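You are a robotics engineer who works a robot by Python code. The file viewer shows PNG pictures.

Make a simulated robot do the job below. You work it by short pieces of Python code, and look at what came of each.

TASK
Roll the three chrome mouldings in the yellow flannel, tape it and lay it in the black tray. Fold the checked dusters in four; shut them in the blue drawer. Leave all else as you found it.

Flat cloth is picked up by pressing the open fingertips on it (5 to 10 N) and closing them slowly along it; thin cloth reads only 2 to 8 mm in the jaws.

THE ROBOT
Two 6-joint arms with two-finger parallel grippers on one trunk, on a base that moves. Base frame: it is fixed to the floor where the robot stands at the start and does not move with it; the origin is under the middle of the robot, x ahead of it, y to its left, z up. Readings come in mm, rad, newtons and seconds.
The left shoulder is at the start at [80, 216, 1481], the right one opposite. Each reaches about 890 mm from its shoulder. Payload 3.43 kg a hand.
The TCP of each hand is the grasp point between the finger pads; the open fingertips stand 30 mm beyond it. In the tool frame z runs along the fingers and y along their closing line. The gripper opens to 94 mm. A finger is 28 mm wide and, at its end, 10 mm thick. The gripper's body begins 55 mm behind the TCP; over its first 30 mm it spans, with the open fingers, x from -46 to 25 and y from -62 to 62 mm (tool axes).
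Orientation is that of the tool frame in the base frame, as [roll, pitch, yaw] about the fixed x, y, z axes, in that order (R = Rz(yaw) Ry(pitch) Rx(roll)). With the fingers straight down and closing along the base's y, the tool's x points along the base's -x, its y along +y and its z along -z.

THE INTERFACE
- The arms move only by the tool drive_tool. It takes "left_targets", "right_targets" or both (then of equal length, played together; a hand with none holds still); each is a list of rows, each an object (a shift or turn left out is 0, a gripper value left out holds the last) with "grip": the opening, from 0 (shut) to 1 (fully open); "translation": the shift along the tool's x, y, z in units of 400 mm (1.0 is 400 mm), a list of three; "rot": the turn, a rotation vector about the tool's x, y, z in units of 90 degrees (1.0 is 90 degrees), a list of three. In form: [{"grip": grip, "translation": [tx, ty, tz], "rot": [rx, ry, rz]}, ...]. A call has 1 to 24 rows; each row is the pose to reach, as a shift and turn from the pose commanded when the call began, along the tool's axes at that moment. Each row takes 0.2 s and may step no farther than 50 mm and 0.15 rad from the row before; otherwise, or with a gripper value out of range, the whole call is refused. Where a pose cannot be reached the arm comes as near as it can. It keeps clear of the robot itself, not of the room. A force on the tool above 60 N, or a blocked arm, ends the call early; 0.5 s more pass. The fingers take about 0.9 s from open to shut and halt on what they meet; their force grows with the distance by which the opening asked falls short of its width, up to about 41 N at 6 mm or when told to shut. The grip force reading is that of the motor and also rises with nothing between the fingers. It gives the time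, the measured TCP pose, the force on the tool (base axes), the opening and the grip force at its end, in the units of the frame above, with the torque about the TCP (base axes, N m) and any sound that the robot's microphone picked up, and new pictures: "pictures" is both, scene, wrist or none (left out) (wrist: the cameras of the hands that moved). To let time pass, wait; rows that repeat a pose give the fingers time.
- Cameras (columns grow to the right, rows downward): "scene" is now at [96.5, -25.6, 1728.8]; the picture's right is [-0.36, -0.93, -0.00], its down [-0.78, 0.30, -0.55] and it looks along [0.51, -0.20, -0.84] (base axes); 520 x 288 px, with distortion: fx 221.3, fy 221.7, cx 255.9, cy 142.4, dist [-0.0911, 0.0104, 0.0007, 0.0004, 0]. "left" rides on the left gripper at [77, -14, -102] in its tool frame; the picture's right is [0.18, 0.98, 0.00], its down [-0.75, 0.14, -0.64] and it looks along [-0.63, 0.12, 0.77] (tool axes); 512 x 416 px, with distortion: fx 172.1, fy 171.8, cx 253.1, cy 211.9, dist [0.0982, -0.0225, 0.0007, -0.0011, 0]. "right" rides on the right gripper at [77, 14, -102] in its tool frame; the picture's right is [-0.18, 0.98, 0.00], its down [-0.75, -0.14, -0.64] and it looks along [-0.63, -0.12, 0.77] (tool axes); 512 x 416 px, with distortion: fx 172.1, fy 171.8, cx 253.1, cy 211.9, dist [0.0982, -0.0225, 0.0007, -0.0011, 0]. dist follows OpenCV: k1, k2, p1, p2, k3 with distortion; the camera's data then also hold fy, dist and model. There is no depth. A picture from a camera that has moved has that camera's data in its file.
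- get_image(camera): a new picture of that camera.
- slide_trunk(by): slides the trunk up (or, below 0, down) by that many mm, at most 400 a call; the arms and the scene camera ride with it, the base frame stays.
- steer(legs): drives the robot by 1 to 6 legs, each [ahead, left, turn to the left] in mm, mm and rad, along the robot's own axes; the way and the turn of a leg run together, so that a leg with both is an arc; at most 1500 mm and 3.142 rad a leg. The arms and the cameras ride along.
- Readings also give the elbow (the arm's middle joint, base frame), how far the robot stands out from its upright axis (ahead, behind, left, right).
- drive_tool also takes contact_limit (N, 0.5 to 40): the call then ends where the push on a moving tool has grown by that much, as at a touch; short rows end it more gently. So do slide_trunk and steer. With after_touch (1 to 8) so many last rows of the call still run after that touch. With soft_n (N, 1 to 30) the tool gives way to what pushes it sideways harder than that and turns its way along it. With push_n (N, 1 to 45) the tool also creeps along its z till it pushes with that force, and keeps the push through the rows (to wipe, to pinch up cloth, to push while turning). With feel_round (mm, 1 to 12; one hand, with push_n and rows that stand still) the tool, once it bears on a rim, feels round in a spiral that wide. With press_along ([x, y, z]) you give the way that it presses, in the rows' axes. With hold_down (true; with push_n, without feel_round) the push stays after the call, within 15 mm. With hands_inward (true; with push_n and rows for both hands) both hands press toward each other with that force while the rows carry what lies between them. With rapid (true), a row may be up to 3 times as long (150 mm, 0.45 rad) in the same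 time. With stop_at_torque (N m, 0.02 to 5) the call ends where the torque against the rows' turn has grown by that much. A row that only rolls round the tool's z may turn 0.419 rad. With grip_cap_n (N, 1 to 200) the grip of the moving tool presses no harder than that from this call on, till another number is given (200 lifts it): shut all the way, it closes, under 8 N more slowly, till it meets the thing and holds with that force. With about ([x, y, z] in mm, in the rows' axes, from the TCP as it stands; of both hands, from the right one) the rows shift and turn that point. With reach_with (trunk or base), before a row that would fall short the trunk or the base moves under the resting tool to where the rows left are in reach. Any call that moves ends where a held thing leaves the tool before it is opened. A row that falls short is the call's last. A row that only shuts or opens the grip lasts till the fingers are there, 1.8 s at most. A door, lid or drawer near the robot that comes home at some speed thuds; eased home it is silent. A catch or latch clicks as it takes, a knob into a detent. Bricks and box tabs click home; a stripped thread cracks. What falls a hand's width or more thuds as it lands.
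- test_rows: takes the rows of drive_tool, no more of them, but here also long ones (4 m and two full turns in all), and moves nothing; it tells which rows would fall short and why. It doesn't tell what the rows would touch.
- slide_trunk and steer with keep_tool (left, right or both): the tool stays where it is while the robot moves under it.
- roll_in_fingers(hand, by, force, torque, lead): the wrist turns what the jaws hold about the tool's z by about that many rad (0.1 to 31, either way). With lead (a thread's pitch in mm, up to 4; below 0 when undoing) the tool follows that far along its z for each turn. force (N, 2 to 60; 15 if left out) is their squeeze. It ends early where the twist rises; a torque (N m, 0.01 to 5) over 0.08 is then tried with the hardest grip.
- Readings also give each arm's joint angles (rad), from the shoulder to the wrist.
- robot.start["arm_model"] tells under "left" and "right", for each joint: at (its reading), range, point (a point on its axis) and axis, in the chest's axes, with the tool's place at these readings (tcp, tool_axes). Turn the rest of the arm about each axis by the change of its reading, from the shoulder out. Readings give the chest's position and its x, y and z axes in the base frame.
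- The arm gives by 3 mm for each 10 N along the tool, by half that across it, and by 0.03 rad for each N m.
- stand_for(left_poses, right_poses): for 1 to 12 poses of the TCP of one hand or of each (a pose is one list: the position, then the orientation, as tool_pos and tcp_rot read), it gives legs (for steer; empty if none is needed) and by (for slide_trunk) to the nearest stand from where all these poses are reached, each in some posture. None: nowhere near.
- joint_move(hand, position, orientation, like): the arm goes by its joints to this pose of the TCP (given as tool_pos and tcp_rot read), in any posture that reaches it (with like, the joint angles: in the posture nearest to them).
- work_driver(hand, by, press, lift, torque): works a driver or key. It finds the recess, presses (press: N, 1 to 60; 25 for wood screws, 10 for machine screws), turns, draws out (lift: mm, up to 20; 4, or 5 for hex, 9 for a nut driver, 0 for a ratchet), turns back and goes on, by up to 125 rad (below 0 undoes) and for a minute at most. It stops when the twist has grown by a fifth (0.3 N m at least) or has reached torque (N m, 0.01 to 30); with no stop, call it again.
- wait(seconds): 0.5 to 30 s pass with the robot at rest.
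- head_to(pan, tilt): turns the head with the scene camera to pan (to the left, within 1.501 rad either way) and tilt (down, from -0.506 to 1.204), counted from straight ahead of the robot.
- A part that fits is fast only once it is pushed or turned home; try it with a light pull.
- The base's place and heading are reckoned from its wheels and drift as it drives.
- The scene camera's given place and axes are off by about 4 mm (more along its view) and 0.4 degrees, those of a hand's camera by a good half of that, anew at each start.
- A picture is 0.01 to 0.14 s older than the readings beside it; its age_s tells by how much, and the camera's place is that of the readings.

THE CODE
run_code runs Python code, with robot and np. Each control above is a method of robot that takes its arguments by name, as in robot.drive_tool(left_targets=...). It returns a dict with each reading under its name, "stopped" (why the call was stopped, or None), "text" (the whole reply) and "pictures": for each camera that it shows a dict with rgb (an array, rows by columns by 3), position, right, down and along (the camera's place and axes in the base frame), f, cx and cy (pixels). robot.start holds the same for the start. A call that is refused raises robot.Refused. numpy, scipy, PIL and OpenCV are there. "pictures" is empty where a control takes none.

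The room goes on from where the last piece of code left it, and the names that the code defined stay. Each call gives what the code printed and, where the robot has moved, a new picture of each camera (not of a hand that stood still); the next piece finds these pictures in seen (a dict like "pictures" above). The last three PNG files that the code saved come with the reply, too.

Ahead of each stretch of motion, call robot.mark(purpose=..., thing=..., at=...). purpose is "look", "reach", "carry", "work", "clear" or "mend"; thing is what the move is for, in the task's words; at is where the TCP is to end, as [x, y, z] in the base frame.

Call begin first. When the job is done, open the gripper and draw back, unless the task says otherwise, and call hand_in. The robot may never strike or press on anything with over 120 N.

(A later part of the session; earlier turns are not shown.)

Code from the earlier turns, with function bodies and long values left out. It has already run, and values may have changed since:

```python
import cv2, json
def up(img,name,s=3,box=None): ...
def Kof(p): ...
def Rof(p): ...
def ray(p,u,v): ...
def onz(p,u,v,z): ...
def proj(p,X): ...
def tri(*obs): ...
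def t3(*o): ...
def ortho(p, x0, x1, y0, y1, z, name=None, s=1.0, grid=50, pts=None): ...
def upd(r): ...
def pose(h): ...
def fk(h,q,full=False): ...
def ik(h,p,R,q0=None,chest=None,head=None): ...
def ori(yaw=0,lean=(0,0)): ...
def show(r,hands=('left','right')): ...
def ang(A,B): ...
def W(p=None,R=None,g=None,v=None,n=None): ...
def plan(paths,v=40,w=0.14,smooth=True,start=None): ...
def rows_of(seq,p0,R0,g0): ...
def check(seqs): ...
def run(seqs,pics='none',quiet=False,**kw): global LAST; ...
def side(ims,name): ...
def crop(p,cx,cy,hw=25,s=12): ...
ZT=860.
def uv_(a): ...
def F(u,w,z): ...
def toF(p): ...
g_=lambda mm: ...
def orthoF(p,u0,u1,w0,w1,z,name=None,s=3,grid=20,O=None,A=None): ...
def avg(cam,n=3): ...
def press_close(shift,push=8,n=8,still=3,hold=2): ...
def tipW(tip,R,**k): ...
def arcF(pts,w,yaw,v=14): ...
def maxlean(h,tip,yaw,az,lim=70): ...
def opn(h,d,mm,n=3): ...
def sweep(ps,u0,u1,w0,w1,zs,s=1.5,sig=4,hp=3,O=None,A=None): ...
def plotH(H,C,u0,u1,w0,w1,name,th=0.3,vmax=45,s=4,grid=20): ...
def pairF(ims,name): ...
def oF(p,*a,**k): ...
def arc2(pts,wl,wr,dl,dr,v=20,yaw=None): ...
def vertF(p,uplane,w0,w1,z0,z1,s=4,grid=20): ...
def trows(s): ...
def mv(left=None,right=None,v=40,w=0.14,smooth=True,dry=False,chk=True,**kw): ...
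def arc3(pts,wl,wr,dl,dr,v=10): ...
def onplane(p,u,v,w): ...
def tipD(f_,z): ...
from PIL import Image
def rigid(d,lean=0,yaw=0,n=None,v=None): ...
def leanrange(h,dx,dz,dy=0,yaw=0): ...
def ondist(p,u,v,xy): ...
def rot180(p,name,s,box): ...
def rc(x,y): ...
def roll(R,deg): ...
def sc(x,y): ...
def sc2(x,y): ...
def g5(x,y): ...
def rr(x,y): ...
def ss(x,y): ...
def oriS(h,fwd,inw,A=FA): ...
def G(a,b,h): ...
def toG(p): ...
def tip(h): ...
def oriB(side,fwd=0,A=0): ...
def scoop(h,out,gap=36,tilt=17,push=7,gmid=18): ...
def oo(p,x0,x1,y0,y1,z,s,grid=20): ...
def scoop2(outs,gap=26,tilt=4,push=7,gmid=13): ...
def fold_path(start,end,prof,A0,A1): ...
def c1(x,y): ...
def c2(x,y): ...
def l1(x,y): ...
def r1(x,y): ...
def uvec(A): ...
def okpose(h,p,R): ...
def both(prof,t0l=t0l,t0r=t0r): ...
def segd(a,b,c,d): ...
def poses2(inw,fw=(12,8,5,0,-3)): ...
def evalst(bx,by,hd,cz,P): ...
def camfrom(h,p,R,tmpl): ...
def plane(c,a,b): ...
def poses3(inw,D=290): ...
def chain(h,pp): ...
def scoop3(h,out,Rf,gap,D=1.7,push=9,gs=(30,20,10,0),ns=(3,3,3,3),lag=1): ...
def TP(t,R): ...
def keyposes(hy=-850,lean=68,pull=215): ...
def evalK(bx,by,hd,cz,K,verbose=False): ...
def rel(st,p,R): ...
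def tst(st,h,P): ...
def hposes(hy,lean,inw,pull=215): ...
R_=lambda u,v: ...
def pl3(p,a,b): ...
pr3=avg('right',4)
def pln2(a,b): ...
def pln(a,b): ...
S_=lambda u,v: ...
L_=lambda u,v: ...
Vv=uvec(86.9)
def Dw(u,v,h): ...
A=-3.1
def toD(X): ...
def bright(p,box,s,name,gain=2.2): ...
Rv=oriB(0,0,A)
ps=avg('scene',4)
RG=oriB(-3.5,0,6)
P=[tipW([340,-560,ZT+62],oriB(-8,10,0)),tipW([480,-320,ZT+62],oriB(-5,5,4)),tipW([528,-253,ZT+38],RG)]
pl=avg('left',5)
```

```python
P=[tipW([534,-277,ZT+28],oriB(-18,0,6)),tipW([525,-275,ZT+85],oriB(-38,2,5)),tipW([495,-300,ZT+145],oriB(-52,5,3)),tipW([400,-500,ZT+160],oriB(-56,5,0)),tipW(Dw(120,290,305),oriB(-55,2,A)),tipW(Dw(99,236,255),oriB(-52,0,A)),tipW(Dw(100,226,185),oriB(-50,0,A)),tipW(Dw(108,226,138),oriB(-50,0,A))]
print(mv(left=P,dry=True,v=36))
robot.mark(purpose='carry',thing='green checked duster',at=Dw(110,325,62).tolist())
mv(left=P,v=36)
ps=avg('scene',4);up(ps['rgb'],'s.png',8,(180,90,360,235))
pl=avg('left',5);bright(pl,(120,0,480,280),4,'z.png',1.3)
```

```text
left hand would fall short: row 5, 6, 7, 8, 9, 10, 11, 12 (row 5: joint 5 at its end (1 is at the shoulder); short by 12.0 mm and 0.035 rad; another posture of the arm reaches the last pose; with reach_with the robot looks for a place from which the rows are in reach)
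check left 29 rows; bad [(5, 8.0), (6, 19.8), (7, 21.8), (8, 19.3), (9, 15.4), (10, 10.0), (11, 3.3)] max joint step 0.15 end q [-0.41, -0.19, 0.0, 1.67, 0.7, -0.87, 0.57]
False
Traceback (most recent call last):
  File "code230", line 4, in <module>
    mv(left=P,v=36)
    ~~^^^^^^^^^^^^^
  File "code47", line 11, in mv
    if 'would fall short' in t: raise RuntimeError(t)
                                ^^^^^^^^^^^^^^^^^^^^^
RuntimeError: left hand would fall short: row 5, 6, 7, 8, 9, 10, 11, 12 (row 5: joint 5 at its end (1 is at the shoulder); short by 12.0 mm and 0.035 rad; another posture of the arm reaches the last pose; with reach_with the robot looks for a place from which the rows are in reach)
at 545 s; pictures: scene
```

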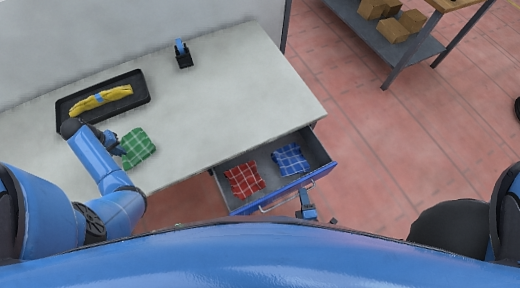

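```python
P=[tipW([534,-277,ZT+28],oriB(-18,0,6)),tipW([525,-275,ZT+85],oriB(-38,5,10)),tipW([495,-305,ZT+145],oriB(-50,10,16)),tipW([400,-500,ZT+160],oriB(-55,6,9)),tipW(Dw(120,290,305),oriB(-55,2,A)),tipW(Dw(99,236,255),oriB(-52,0,A)),tipW(Dw(100,226,185),oriB(-50,0,A)),tipW(Dw(108,226,138),oriB(-50,0,A))]
print(mv(left=P,dry=True,v=36))
mv(left=P,v=36)
ps=avg('scene',4);up(ps['rgb'],'s.png',8,(180,90,360,235))
pl=avg('left',5);bright(pl,(120,0,480,280),4,'z.png',1.3)
```

```text
every row is in reach
check left 28 rows; bad [] max joint step 0.15 end q [-0.41, -0.19, 0.0, 1.67, 0.7, -0.87, 0.57]
True
t 551.6 stopped: None
  left [234.7, -763.3, 861.5] [-2.26, -0.005, 3.093] F [-1.1, 0.7, 1.5] open 3.8 gf 40.6 q [-0.4, -0.18, 0.0, 1.67, 0.71, -0.87, 0.58]
  >> left joints allow a turn about the tool's z of: [3.491, -2.443]
at 552 s; pictures: scene, left, s.png, z.png
```

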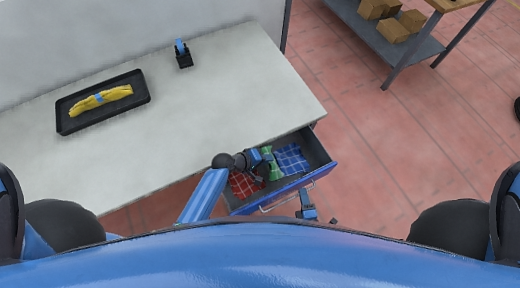

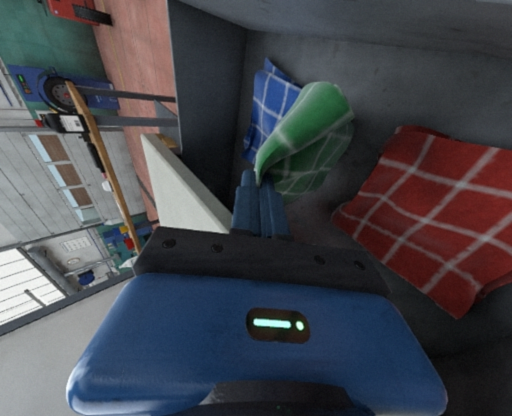

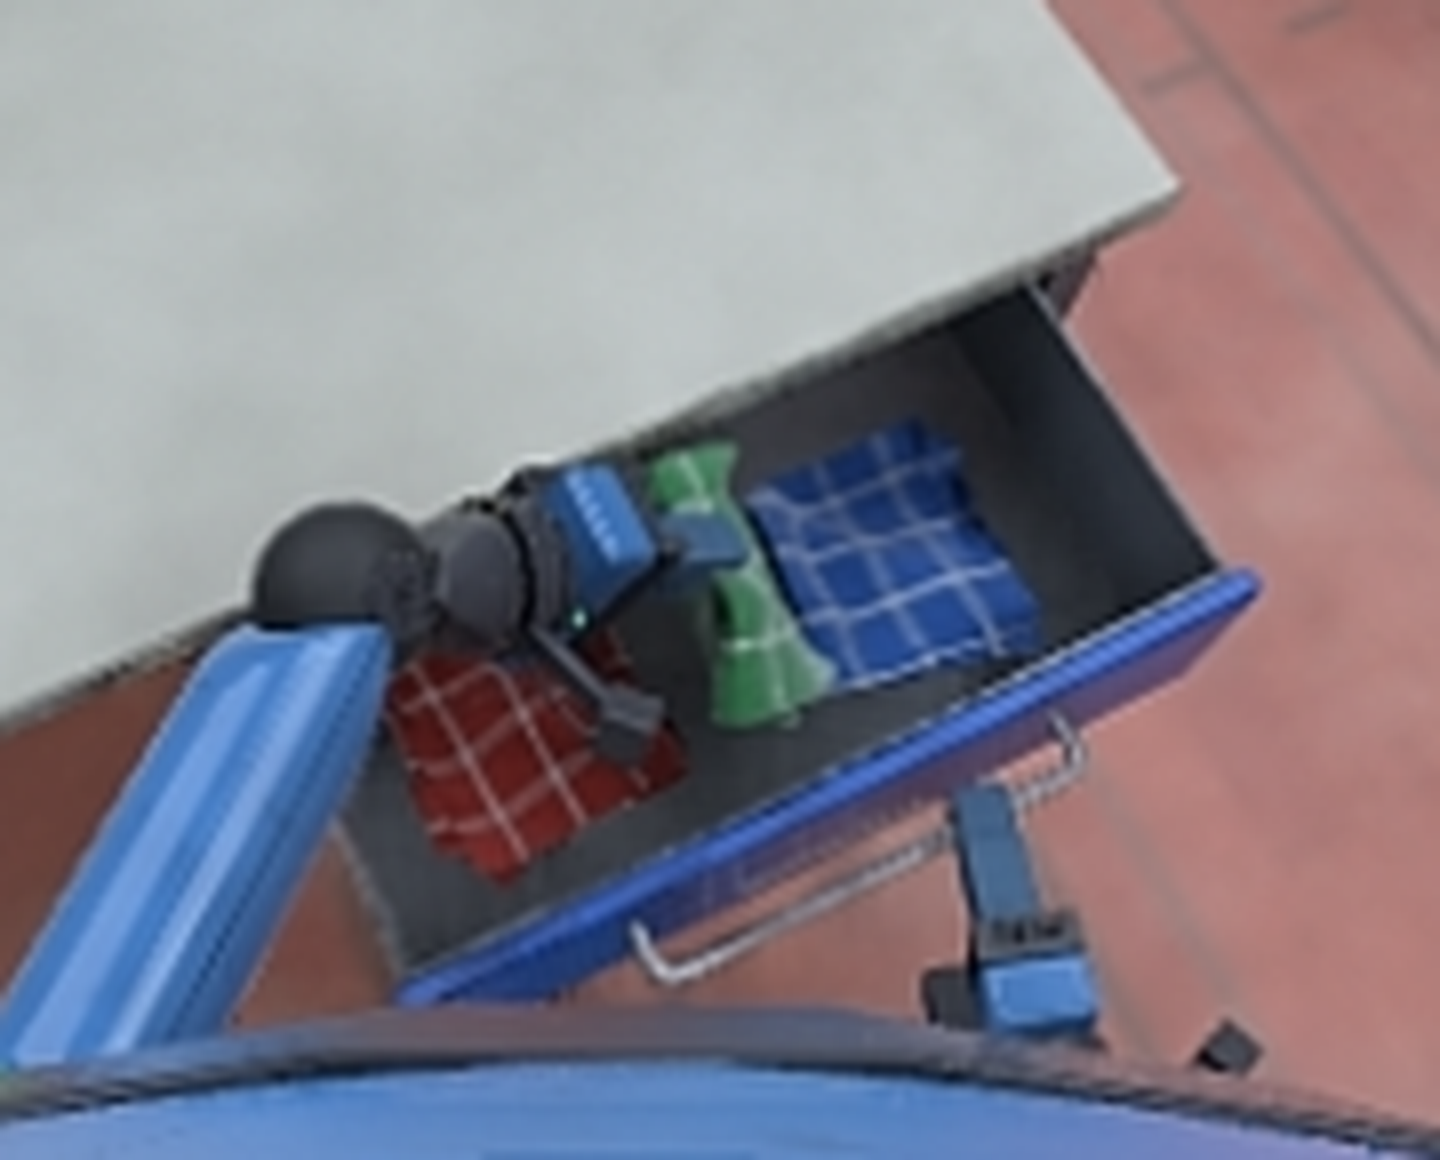

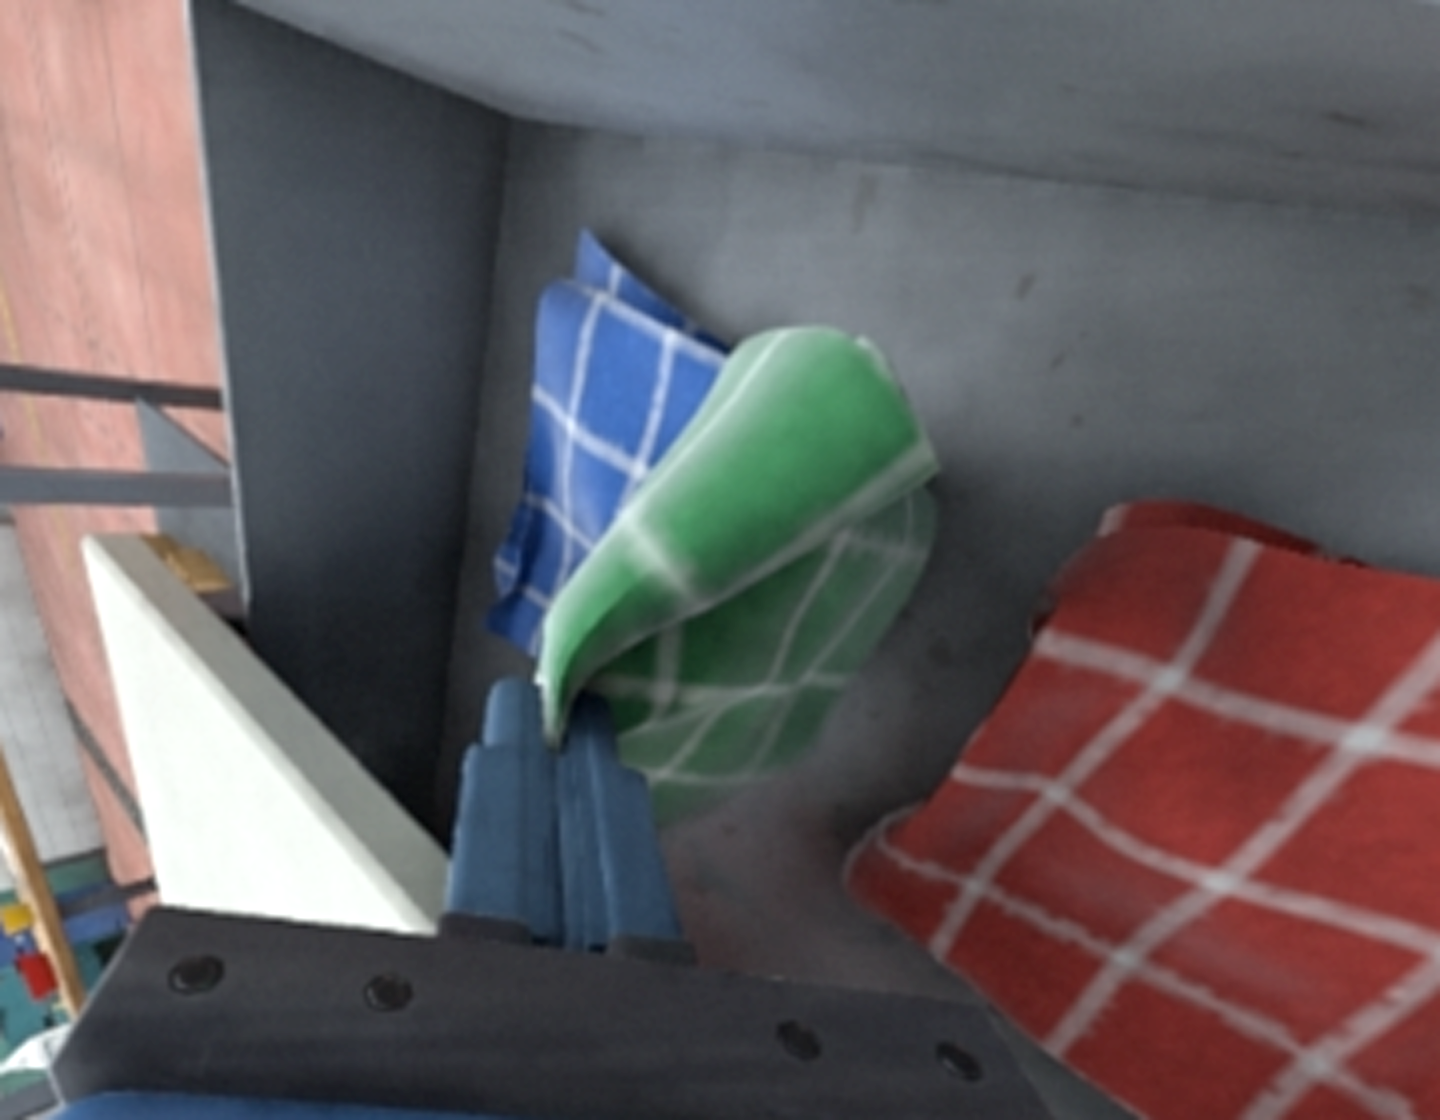

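```python
P=[tipW(Dw(110,228,120),oriB(-48,0,A)),tipW(Dw(111,246,112),oriB(-45,0,A)),tipW(Dw(112,278,102),oriB(-40,0,A)),tipW(Dw(112,304,80),oriB(-33,0,A)),tipW(Dw(112,321,55),oriB(-26,0,A)),tipW(Dw(112,328,36),oriB(-21,0,A))]
print(mv(left=P,dry=True,v=20))
mv(left=P,v=20)
ps=avg('scene',4);up(ps['rgb'],'s.png',8,(180,90,360,235))
pl=avg('left',5);bright(pl,(40,0,480,280),3,'z.png',1.3)
```

```text
every row is in reach
check left 9 rows; bad [] max joint step 0.08 end q [-0.38, -0.17, 0.0, 1.54, 0.27, -1.11, 0.75]
True
t 554.8 stopped: None
  left [242.2, -672.6, 766.5] [-2.78, -0.002, 3.086] F [0.0, -0.3, 1.6] open 3.8 gf 41.0 q [-0.38, -0.17, 0.0, 1.54, 0.27, -1.11, 0.75]
  >> left joints allow a turn about the tool's z of: [3.665, -2.269]
at 555 s; pictures: scene, left, s.png, z.png
```

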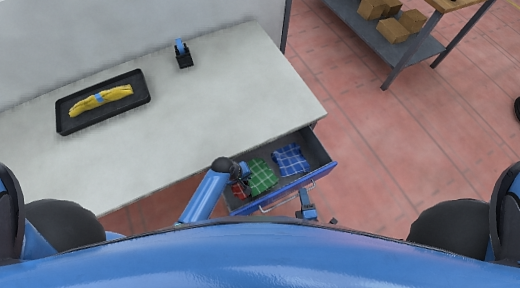

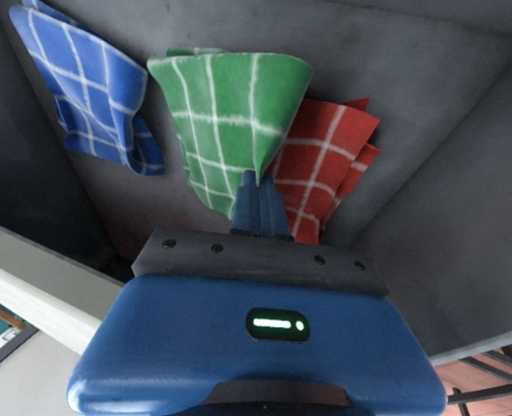

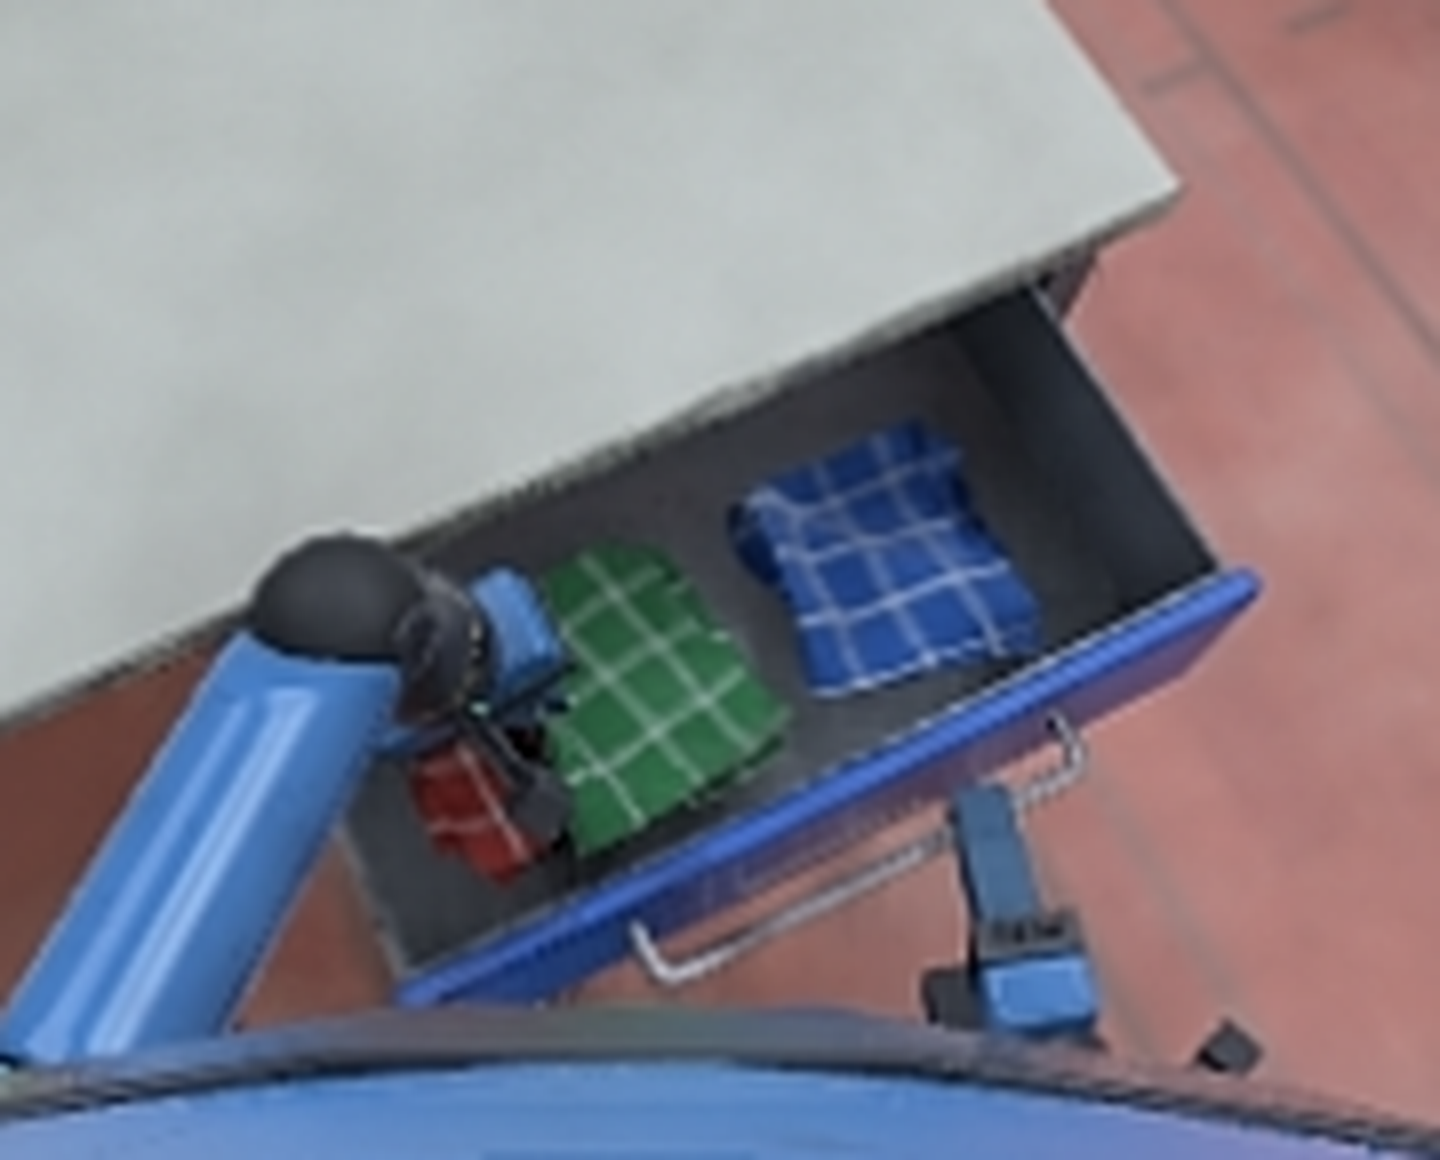

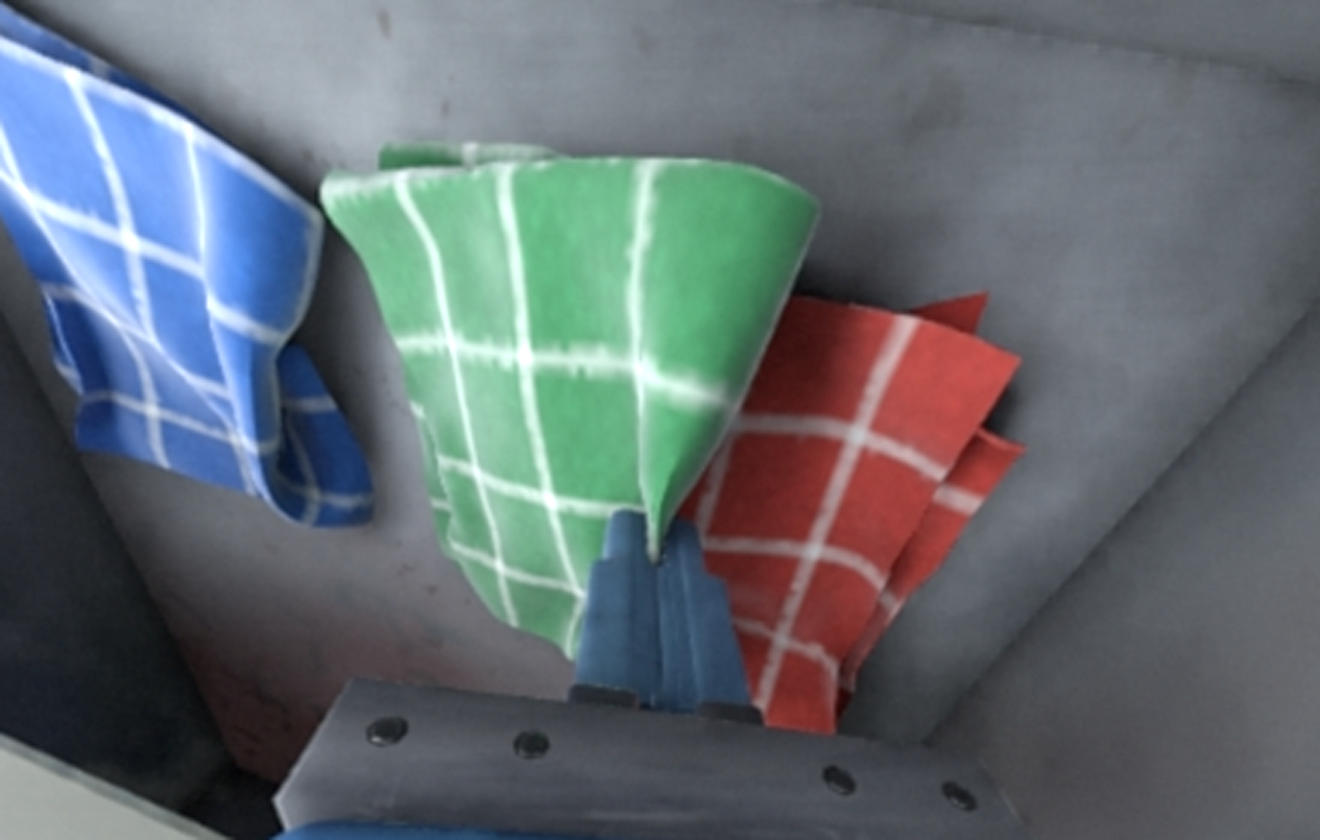

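```python
t=tip('left')
P=[tipW(t+Vv*13+[0,0,-3],oriB(-14,0,A),g=g_(30),n=3),tipW(t+Vv*34+[0,0,-2],oriB(-6,0,A),n=3),tipW(Dw(114,364,100),oriB(-5,0,A)),tipW(Dw(122,320,200),oriB(-14,6,A),g=g_(50))]
print(mv(left=P,dry=True,v=36))
robot.mark(purpose='clear',thing='green checked duster',at=P[-1]['p'].tolist())
mv(left=P,v=36)
pl=avg('left',8);a=oo(pl,110,350,-1020,-540,718,3,20);bright(pl,(60,0,420,200),4,'z.png',1.4)
ps=avg('scene',6);up(ps['rgb'],'s.png',10,(210,120,350,225))
```

```text
every row is in reach
check left 11 rows; bad [] max joint step 0.12 end q [-0.5, -0.14, 0.0, 2.05, 0.06, -1.66, 0.96]
True
t 557.4 stopped: None
  left [247.5, -684.2, 930.7] [-2.899, 0.105, 3.089] F [0.7, 0.9, 0.9] open 49.6 gf 0.0 q [-0.5, -0.14, 0.0, 2.05, 0.05, -1.66, 0.96]
  >> left joints allow a turn about the tool's z of: [3.84, -1.92]
at 557 s; pictures: scene, left, _t.png, z.png, s.png
```

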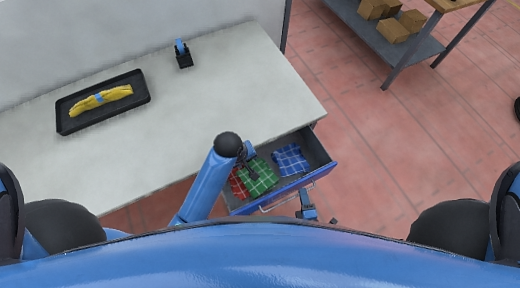

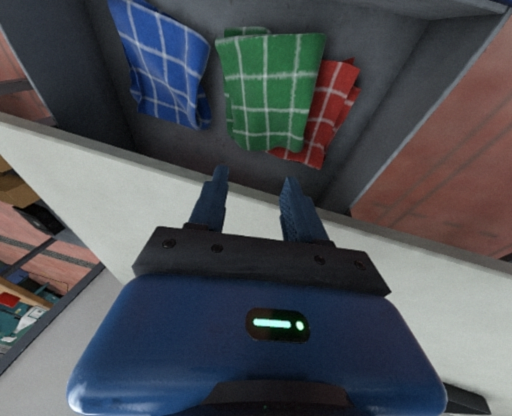

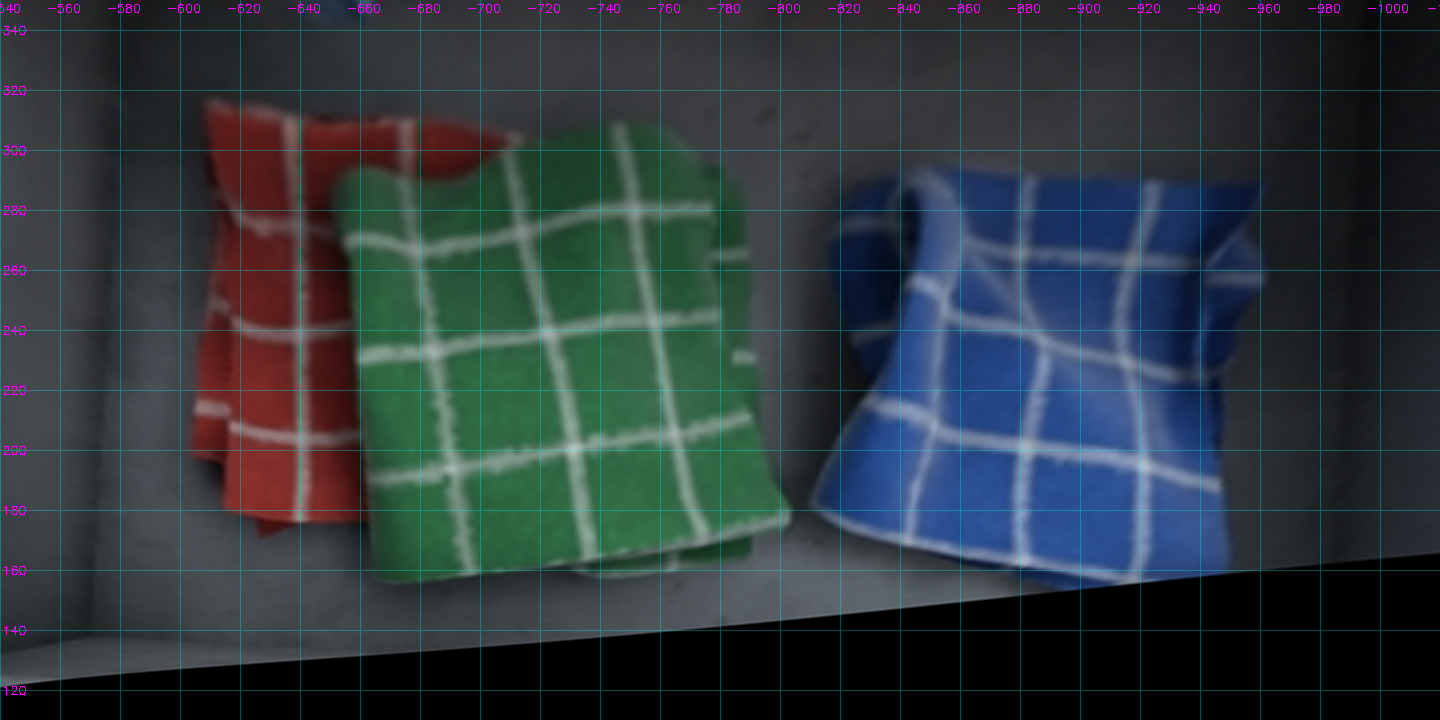

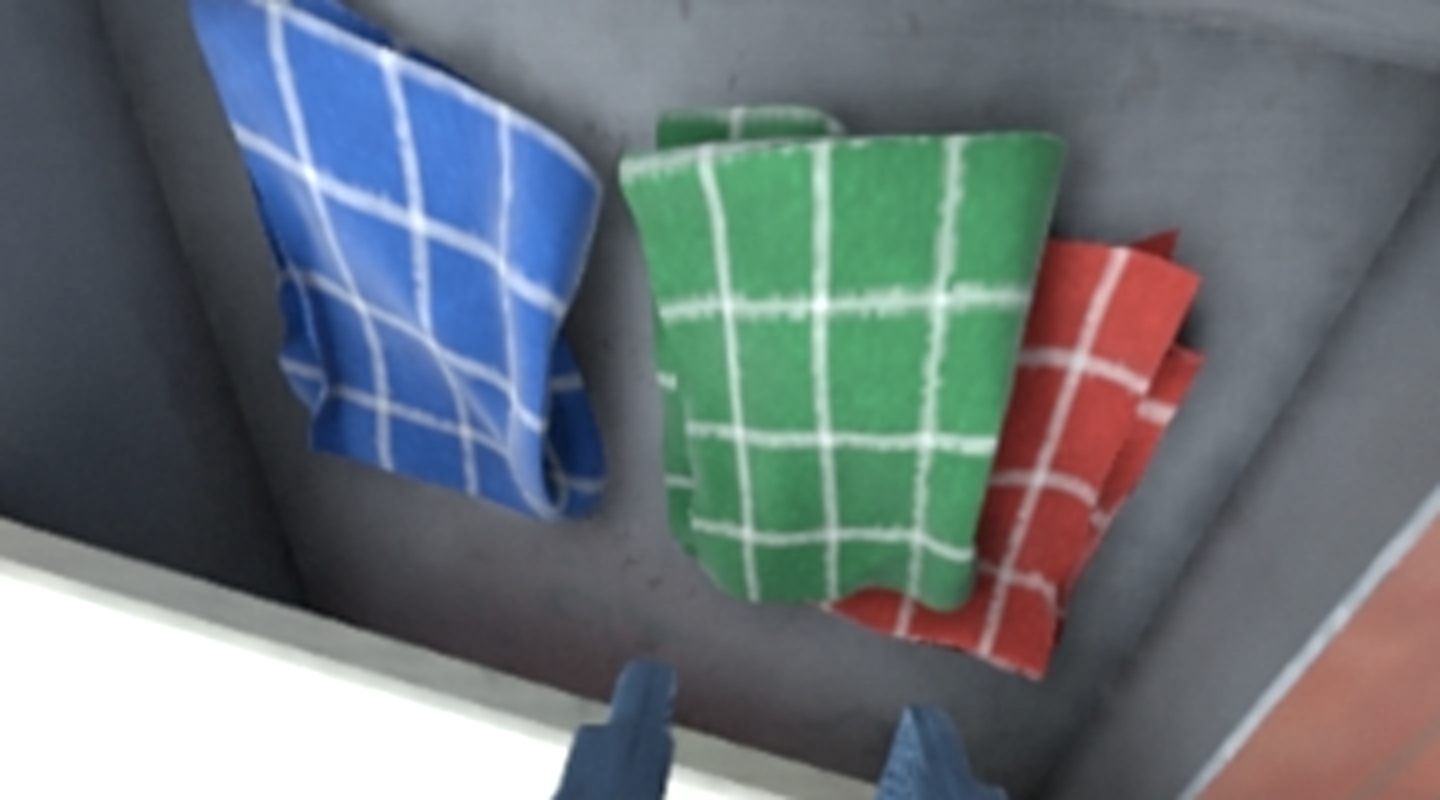

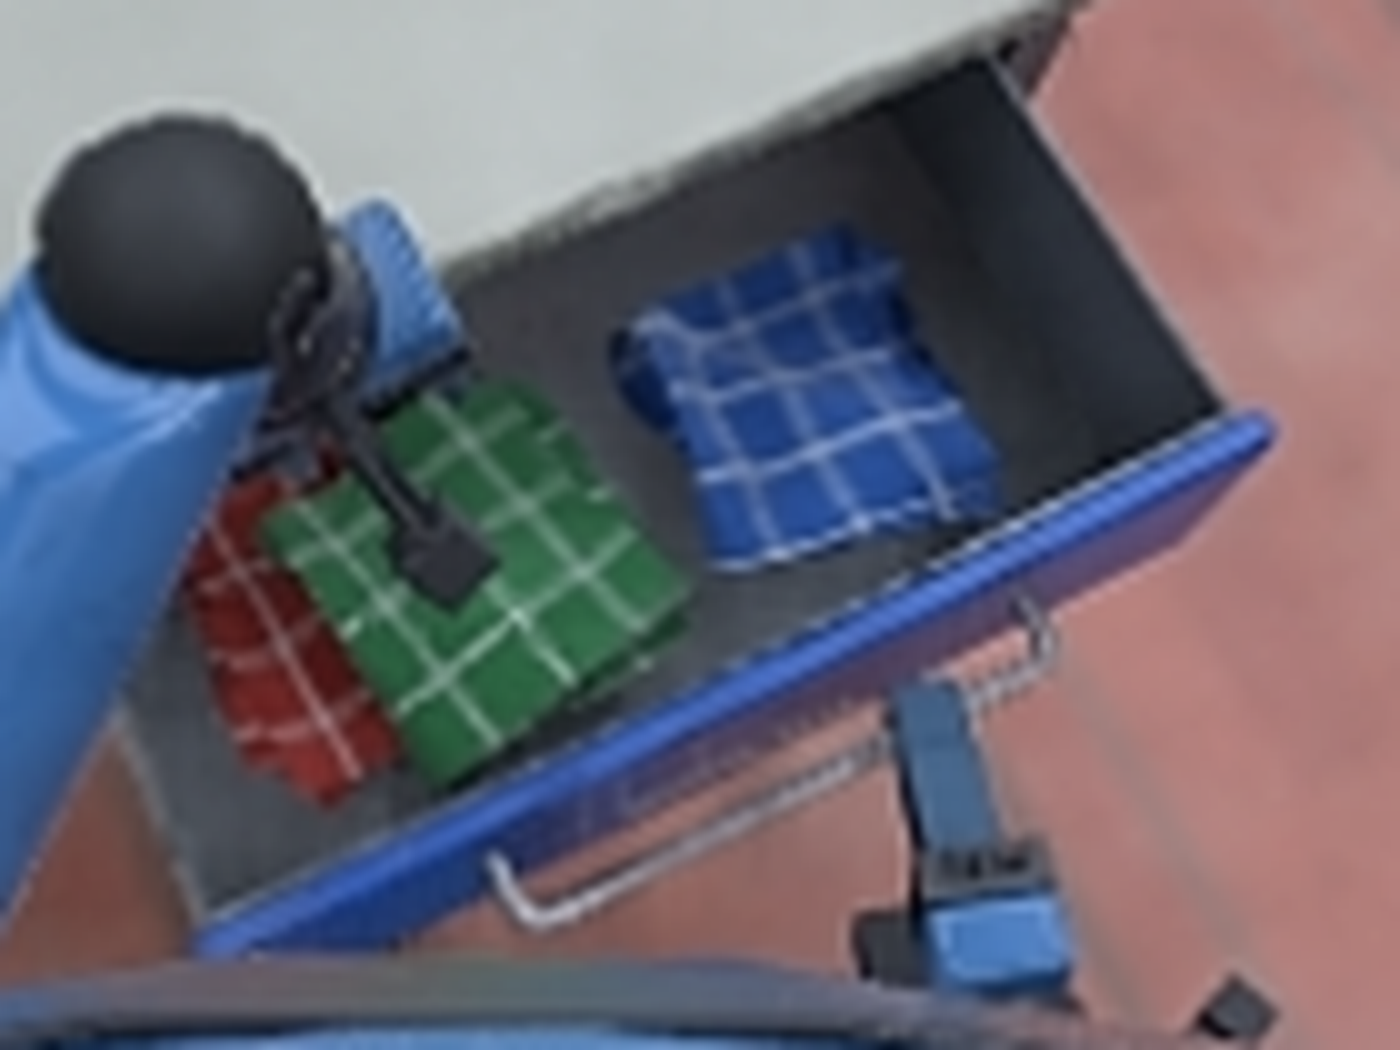

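```python
Rs=oriB(-6,7,A)
P=[tipW(Dw(125,170,120),oriB(-8,4,A),g=g_(12)),tipW(Dw(130,112,45),Rs),tipW(Dw(134,116,13),Rs,n=2),tipW(Dw(140,198,12),Rs,v=17),tipW(Dw(138,203,45),Rs,n=2),tipW(Dw(124,250,200),oriB(-12,5,A),g=g_(50))]
print(mv(left=P,dry=True,v=40))
robot.mark(purpose='work',thing='blue checked duster',at=P[3]['p'].tolist())
mv(left=P,v=40)
pl=avg('left',8);a=oo(pl,110,350,-1020,-540,718,3,20);bright(pl,(60,0,460,200),3.5,'z.png',1.4)
```

```text
left hand would fall short: row 9, 10 (row 9: the arm is stretched; short by 4.0 mm and 0.0 rad; another posture of the arm reaches the last pose; with reach_with the robot looks for a place from which the rows are in reach)
check left 22 rows; bad [(8, 3.3), (9, 8.1), (10, 2.6)] max joint step 0.38 end q [-0.61, 0.05, 0.0, 1.86, 0.03, -1.68, 1.06]
False
Traceback (most recent call last):
  File "code234", line 5, in <module>
    mv(left=P,v=40)
    ~~^^^^^^^^^^^^^
  File "code47", line 11, in mv
    if 'would fall short' in t: raise RuntimeError(t)
                                ^^^^^^^^^^^^^^^^^^^^^
RuntimeError: left hand would fall short: row 9, 10 (row 9: the arm is stretched; short by 4.0 mm and 0.0 rad; another posture of the arm reaches the last pose; with reach_with the robot looks for a place from which the rows are in reach)
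at 557 s; pictures: scene
```

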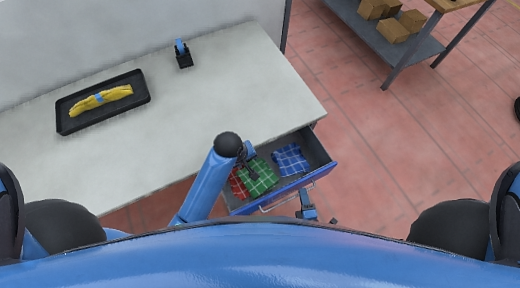

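```python
Rs=oriB(-17,4,A)
P=[tipW(Dw(125,170,120),oriB(-14,4,A),g=g_(12)),tipW(Dw(128,118,45),Rs),tipW(Dw(130,122,14),Rs,n=2),tipW(Dw(131,197,13),Rs,v=17),tipW(Dw(130,202,45),Rs,n=2),tipW(Dw(124,250,200),oriB(-14,5,A),g=g_(50))]
print(mv(left=P,dry=True,v=40))
mv(left=P,v=40)
pl=avg('left',8);a=oo(pl,110,350,-1020,-540,718,3,20);bright(pl,(60,0,460,200),3.5,'z.png',1.4)
```

```text
every row is in reach
check left 22 rows; bad [] max joint step 0.22 end q [-0.6, 0.03, 0.0, 1.87, 0.04, -1.65, 1.05]
True
t 562.3 stopped: None
  left [247.9, -754.1, 931.3] [-2.889, 0.089, 3.082] F [-0.3, -0.7, 0.6] open 49.9 gf 0.1 q [-0.59, 0.03, 0.0, 1.88, 0.05, -1.64, 1.04]
  >> left joints allow a turn about the tool's z of: [4.014, -1.92]
at 562 s; pictures: scene, left, _t.png, z.png
```

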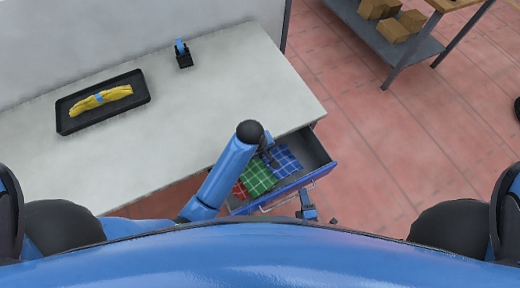

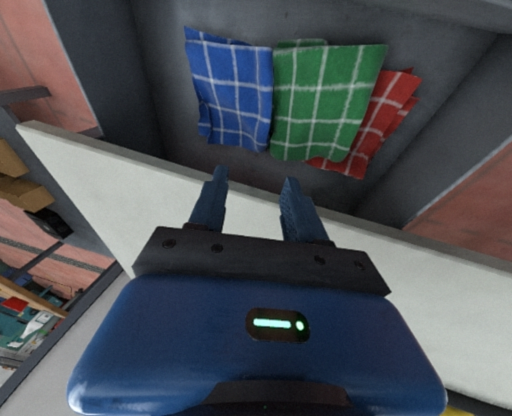

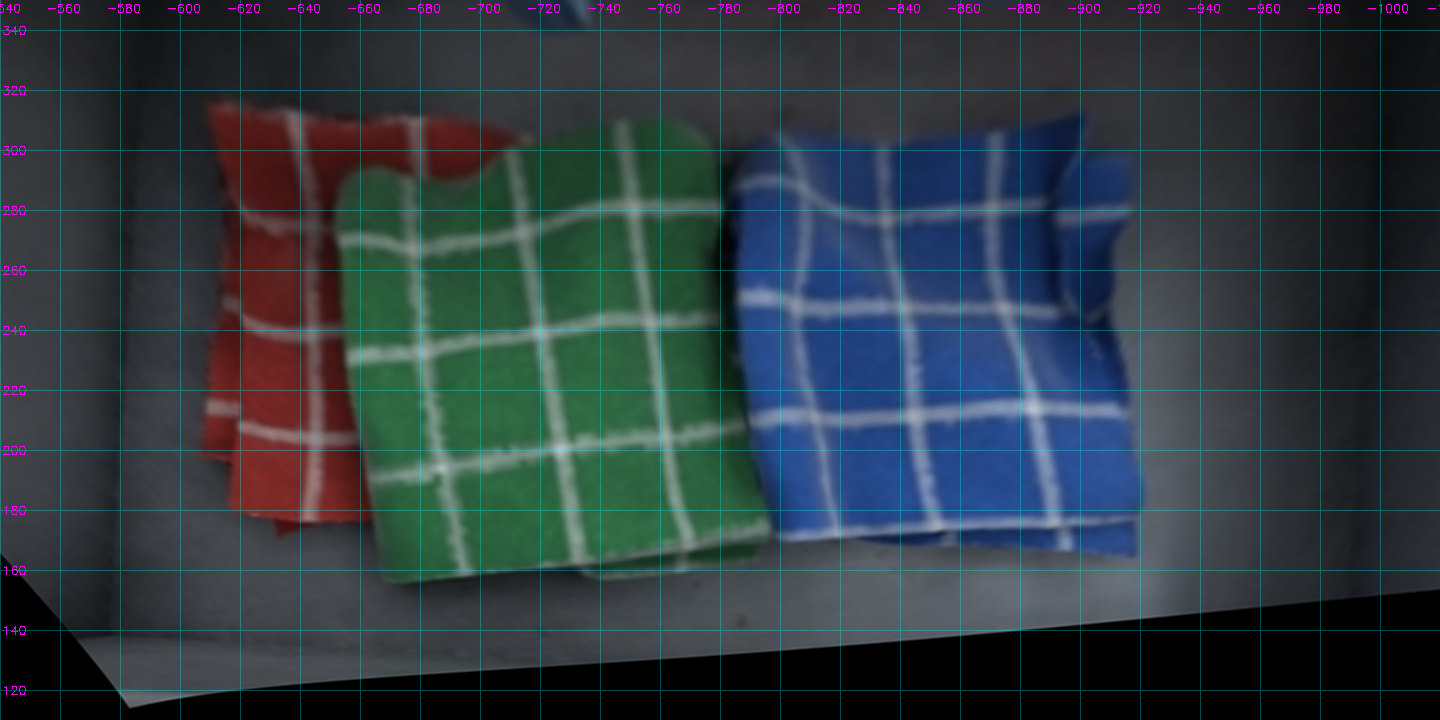

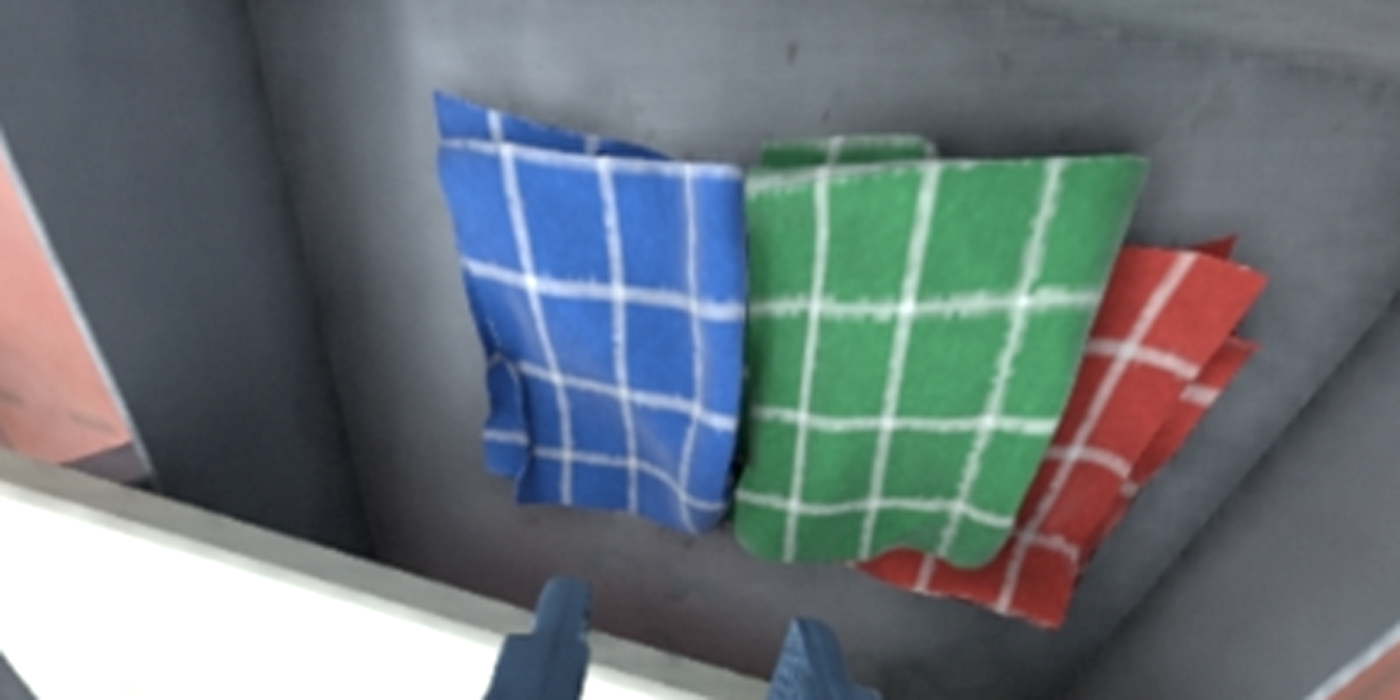

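```python
p,R=pose('right');home=np.array([265.2,-843.4,787.6]);D_=home-p;Ltot=np.linalg.norm(D_);e=D_/Ltot;print(Ltot,e)
P=[W(p+e*d,R) for d in (6,16,32,52,75,99,123,146,166,182,193,199)]
print(mv(right=P,dry=True,smooth=False))
robot.mark(purpose='work',thing='blue drawer',at=home.tolist())
mv(right=P,smooth=False,soft_n=8)
print('left to go',(home-pose('right')[0])@e)
```

```text
214.95241333839448 [ 0.99836051 -0.05722197 -0.00139566]
every row is in reach
check right 12 rows; bad [] max joint step 0.21 end q [-0.48, -0.18, 0.0, 1.12, -2.29, -0.5, 0.79]
True
t 565.1 stopped: None
  right [233.8, -841.0, 787.5] [-1.824, -0.099, -1.998] F [-18.4, -3.6, 0.8] open 9.9 gf 40.6 q [-0.52, -0.2, 0.0, 1.13, -2.2, -0.56, 0.73]
  >> right joints allow a turn about the tool's z of: [2.269, -3.665]
left to go 31.485713023121093
at 565 s; pictures: scene, right, left
```

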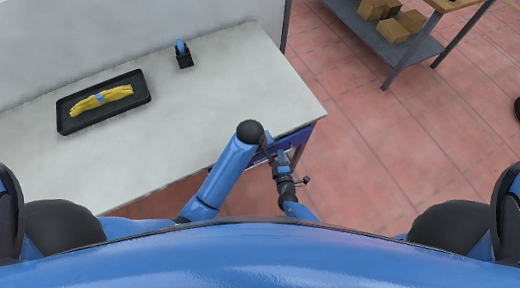

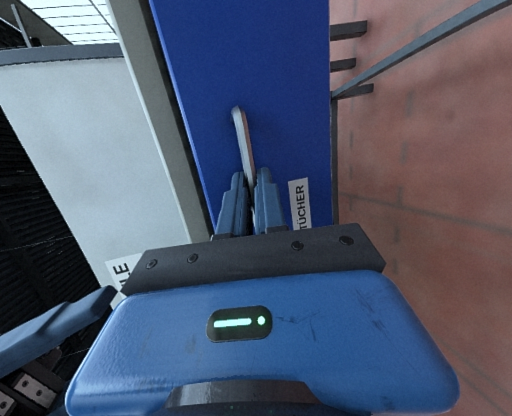

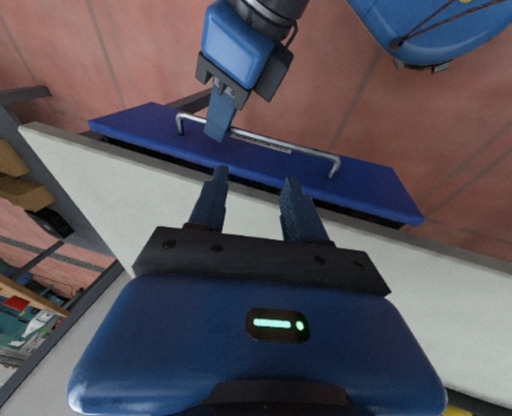

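```python
p,R=pose('right')
P=[W(p+e*d,R) for d in (5,10,15,20,24,28,31,34,37,40)]
mv(right=P,smooth=False,contact_limit=14)
print('left to go',(home-pose('right')[0])@e)
pr4=avg('right',4)
Image.fromarray(np.hstack([cv2.resize(q['rgb'][0:280,100:400],None,fx=3,fy=3,interpolation=cv2.INTER_CUBIC) for q in (pr3,pr4)])).save('cmp.png')
```

```text
t 567.8 stopped: stopped in row 10 (right hand): the force on the tool changed by as much as was asked; the commanded pose now lies on the row's line, as far along as the tool got
  right [265.6, -842.7, 787.4] [-1.819, -0.101, -2.011] F [-7.8, -1.2, 6.2] open 9.6 gf 40.9 q [-0.52, -0.11, 0.0, 1.04, -2.19, -0.58, 0.73]
  >> right joints allow a turn about the tool's z of: [2.269, -3.665] | heard: thud | stopped in row 10 (right hand): the force on the tool changed by as much as was asked; the commanded pose now lies on the row's line, as far along as the tool got
left to go -0.35956795645896006
at 568 s; pictures: scene, right, cmp.png
```

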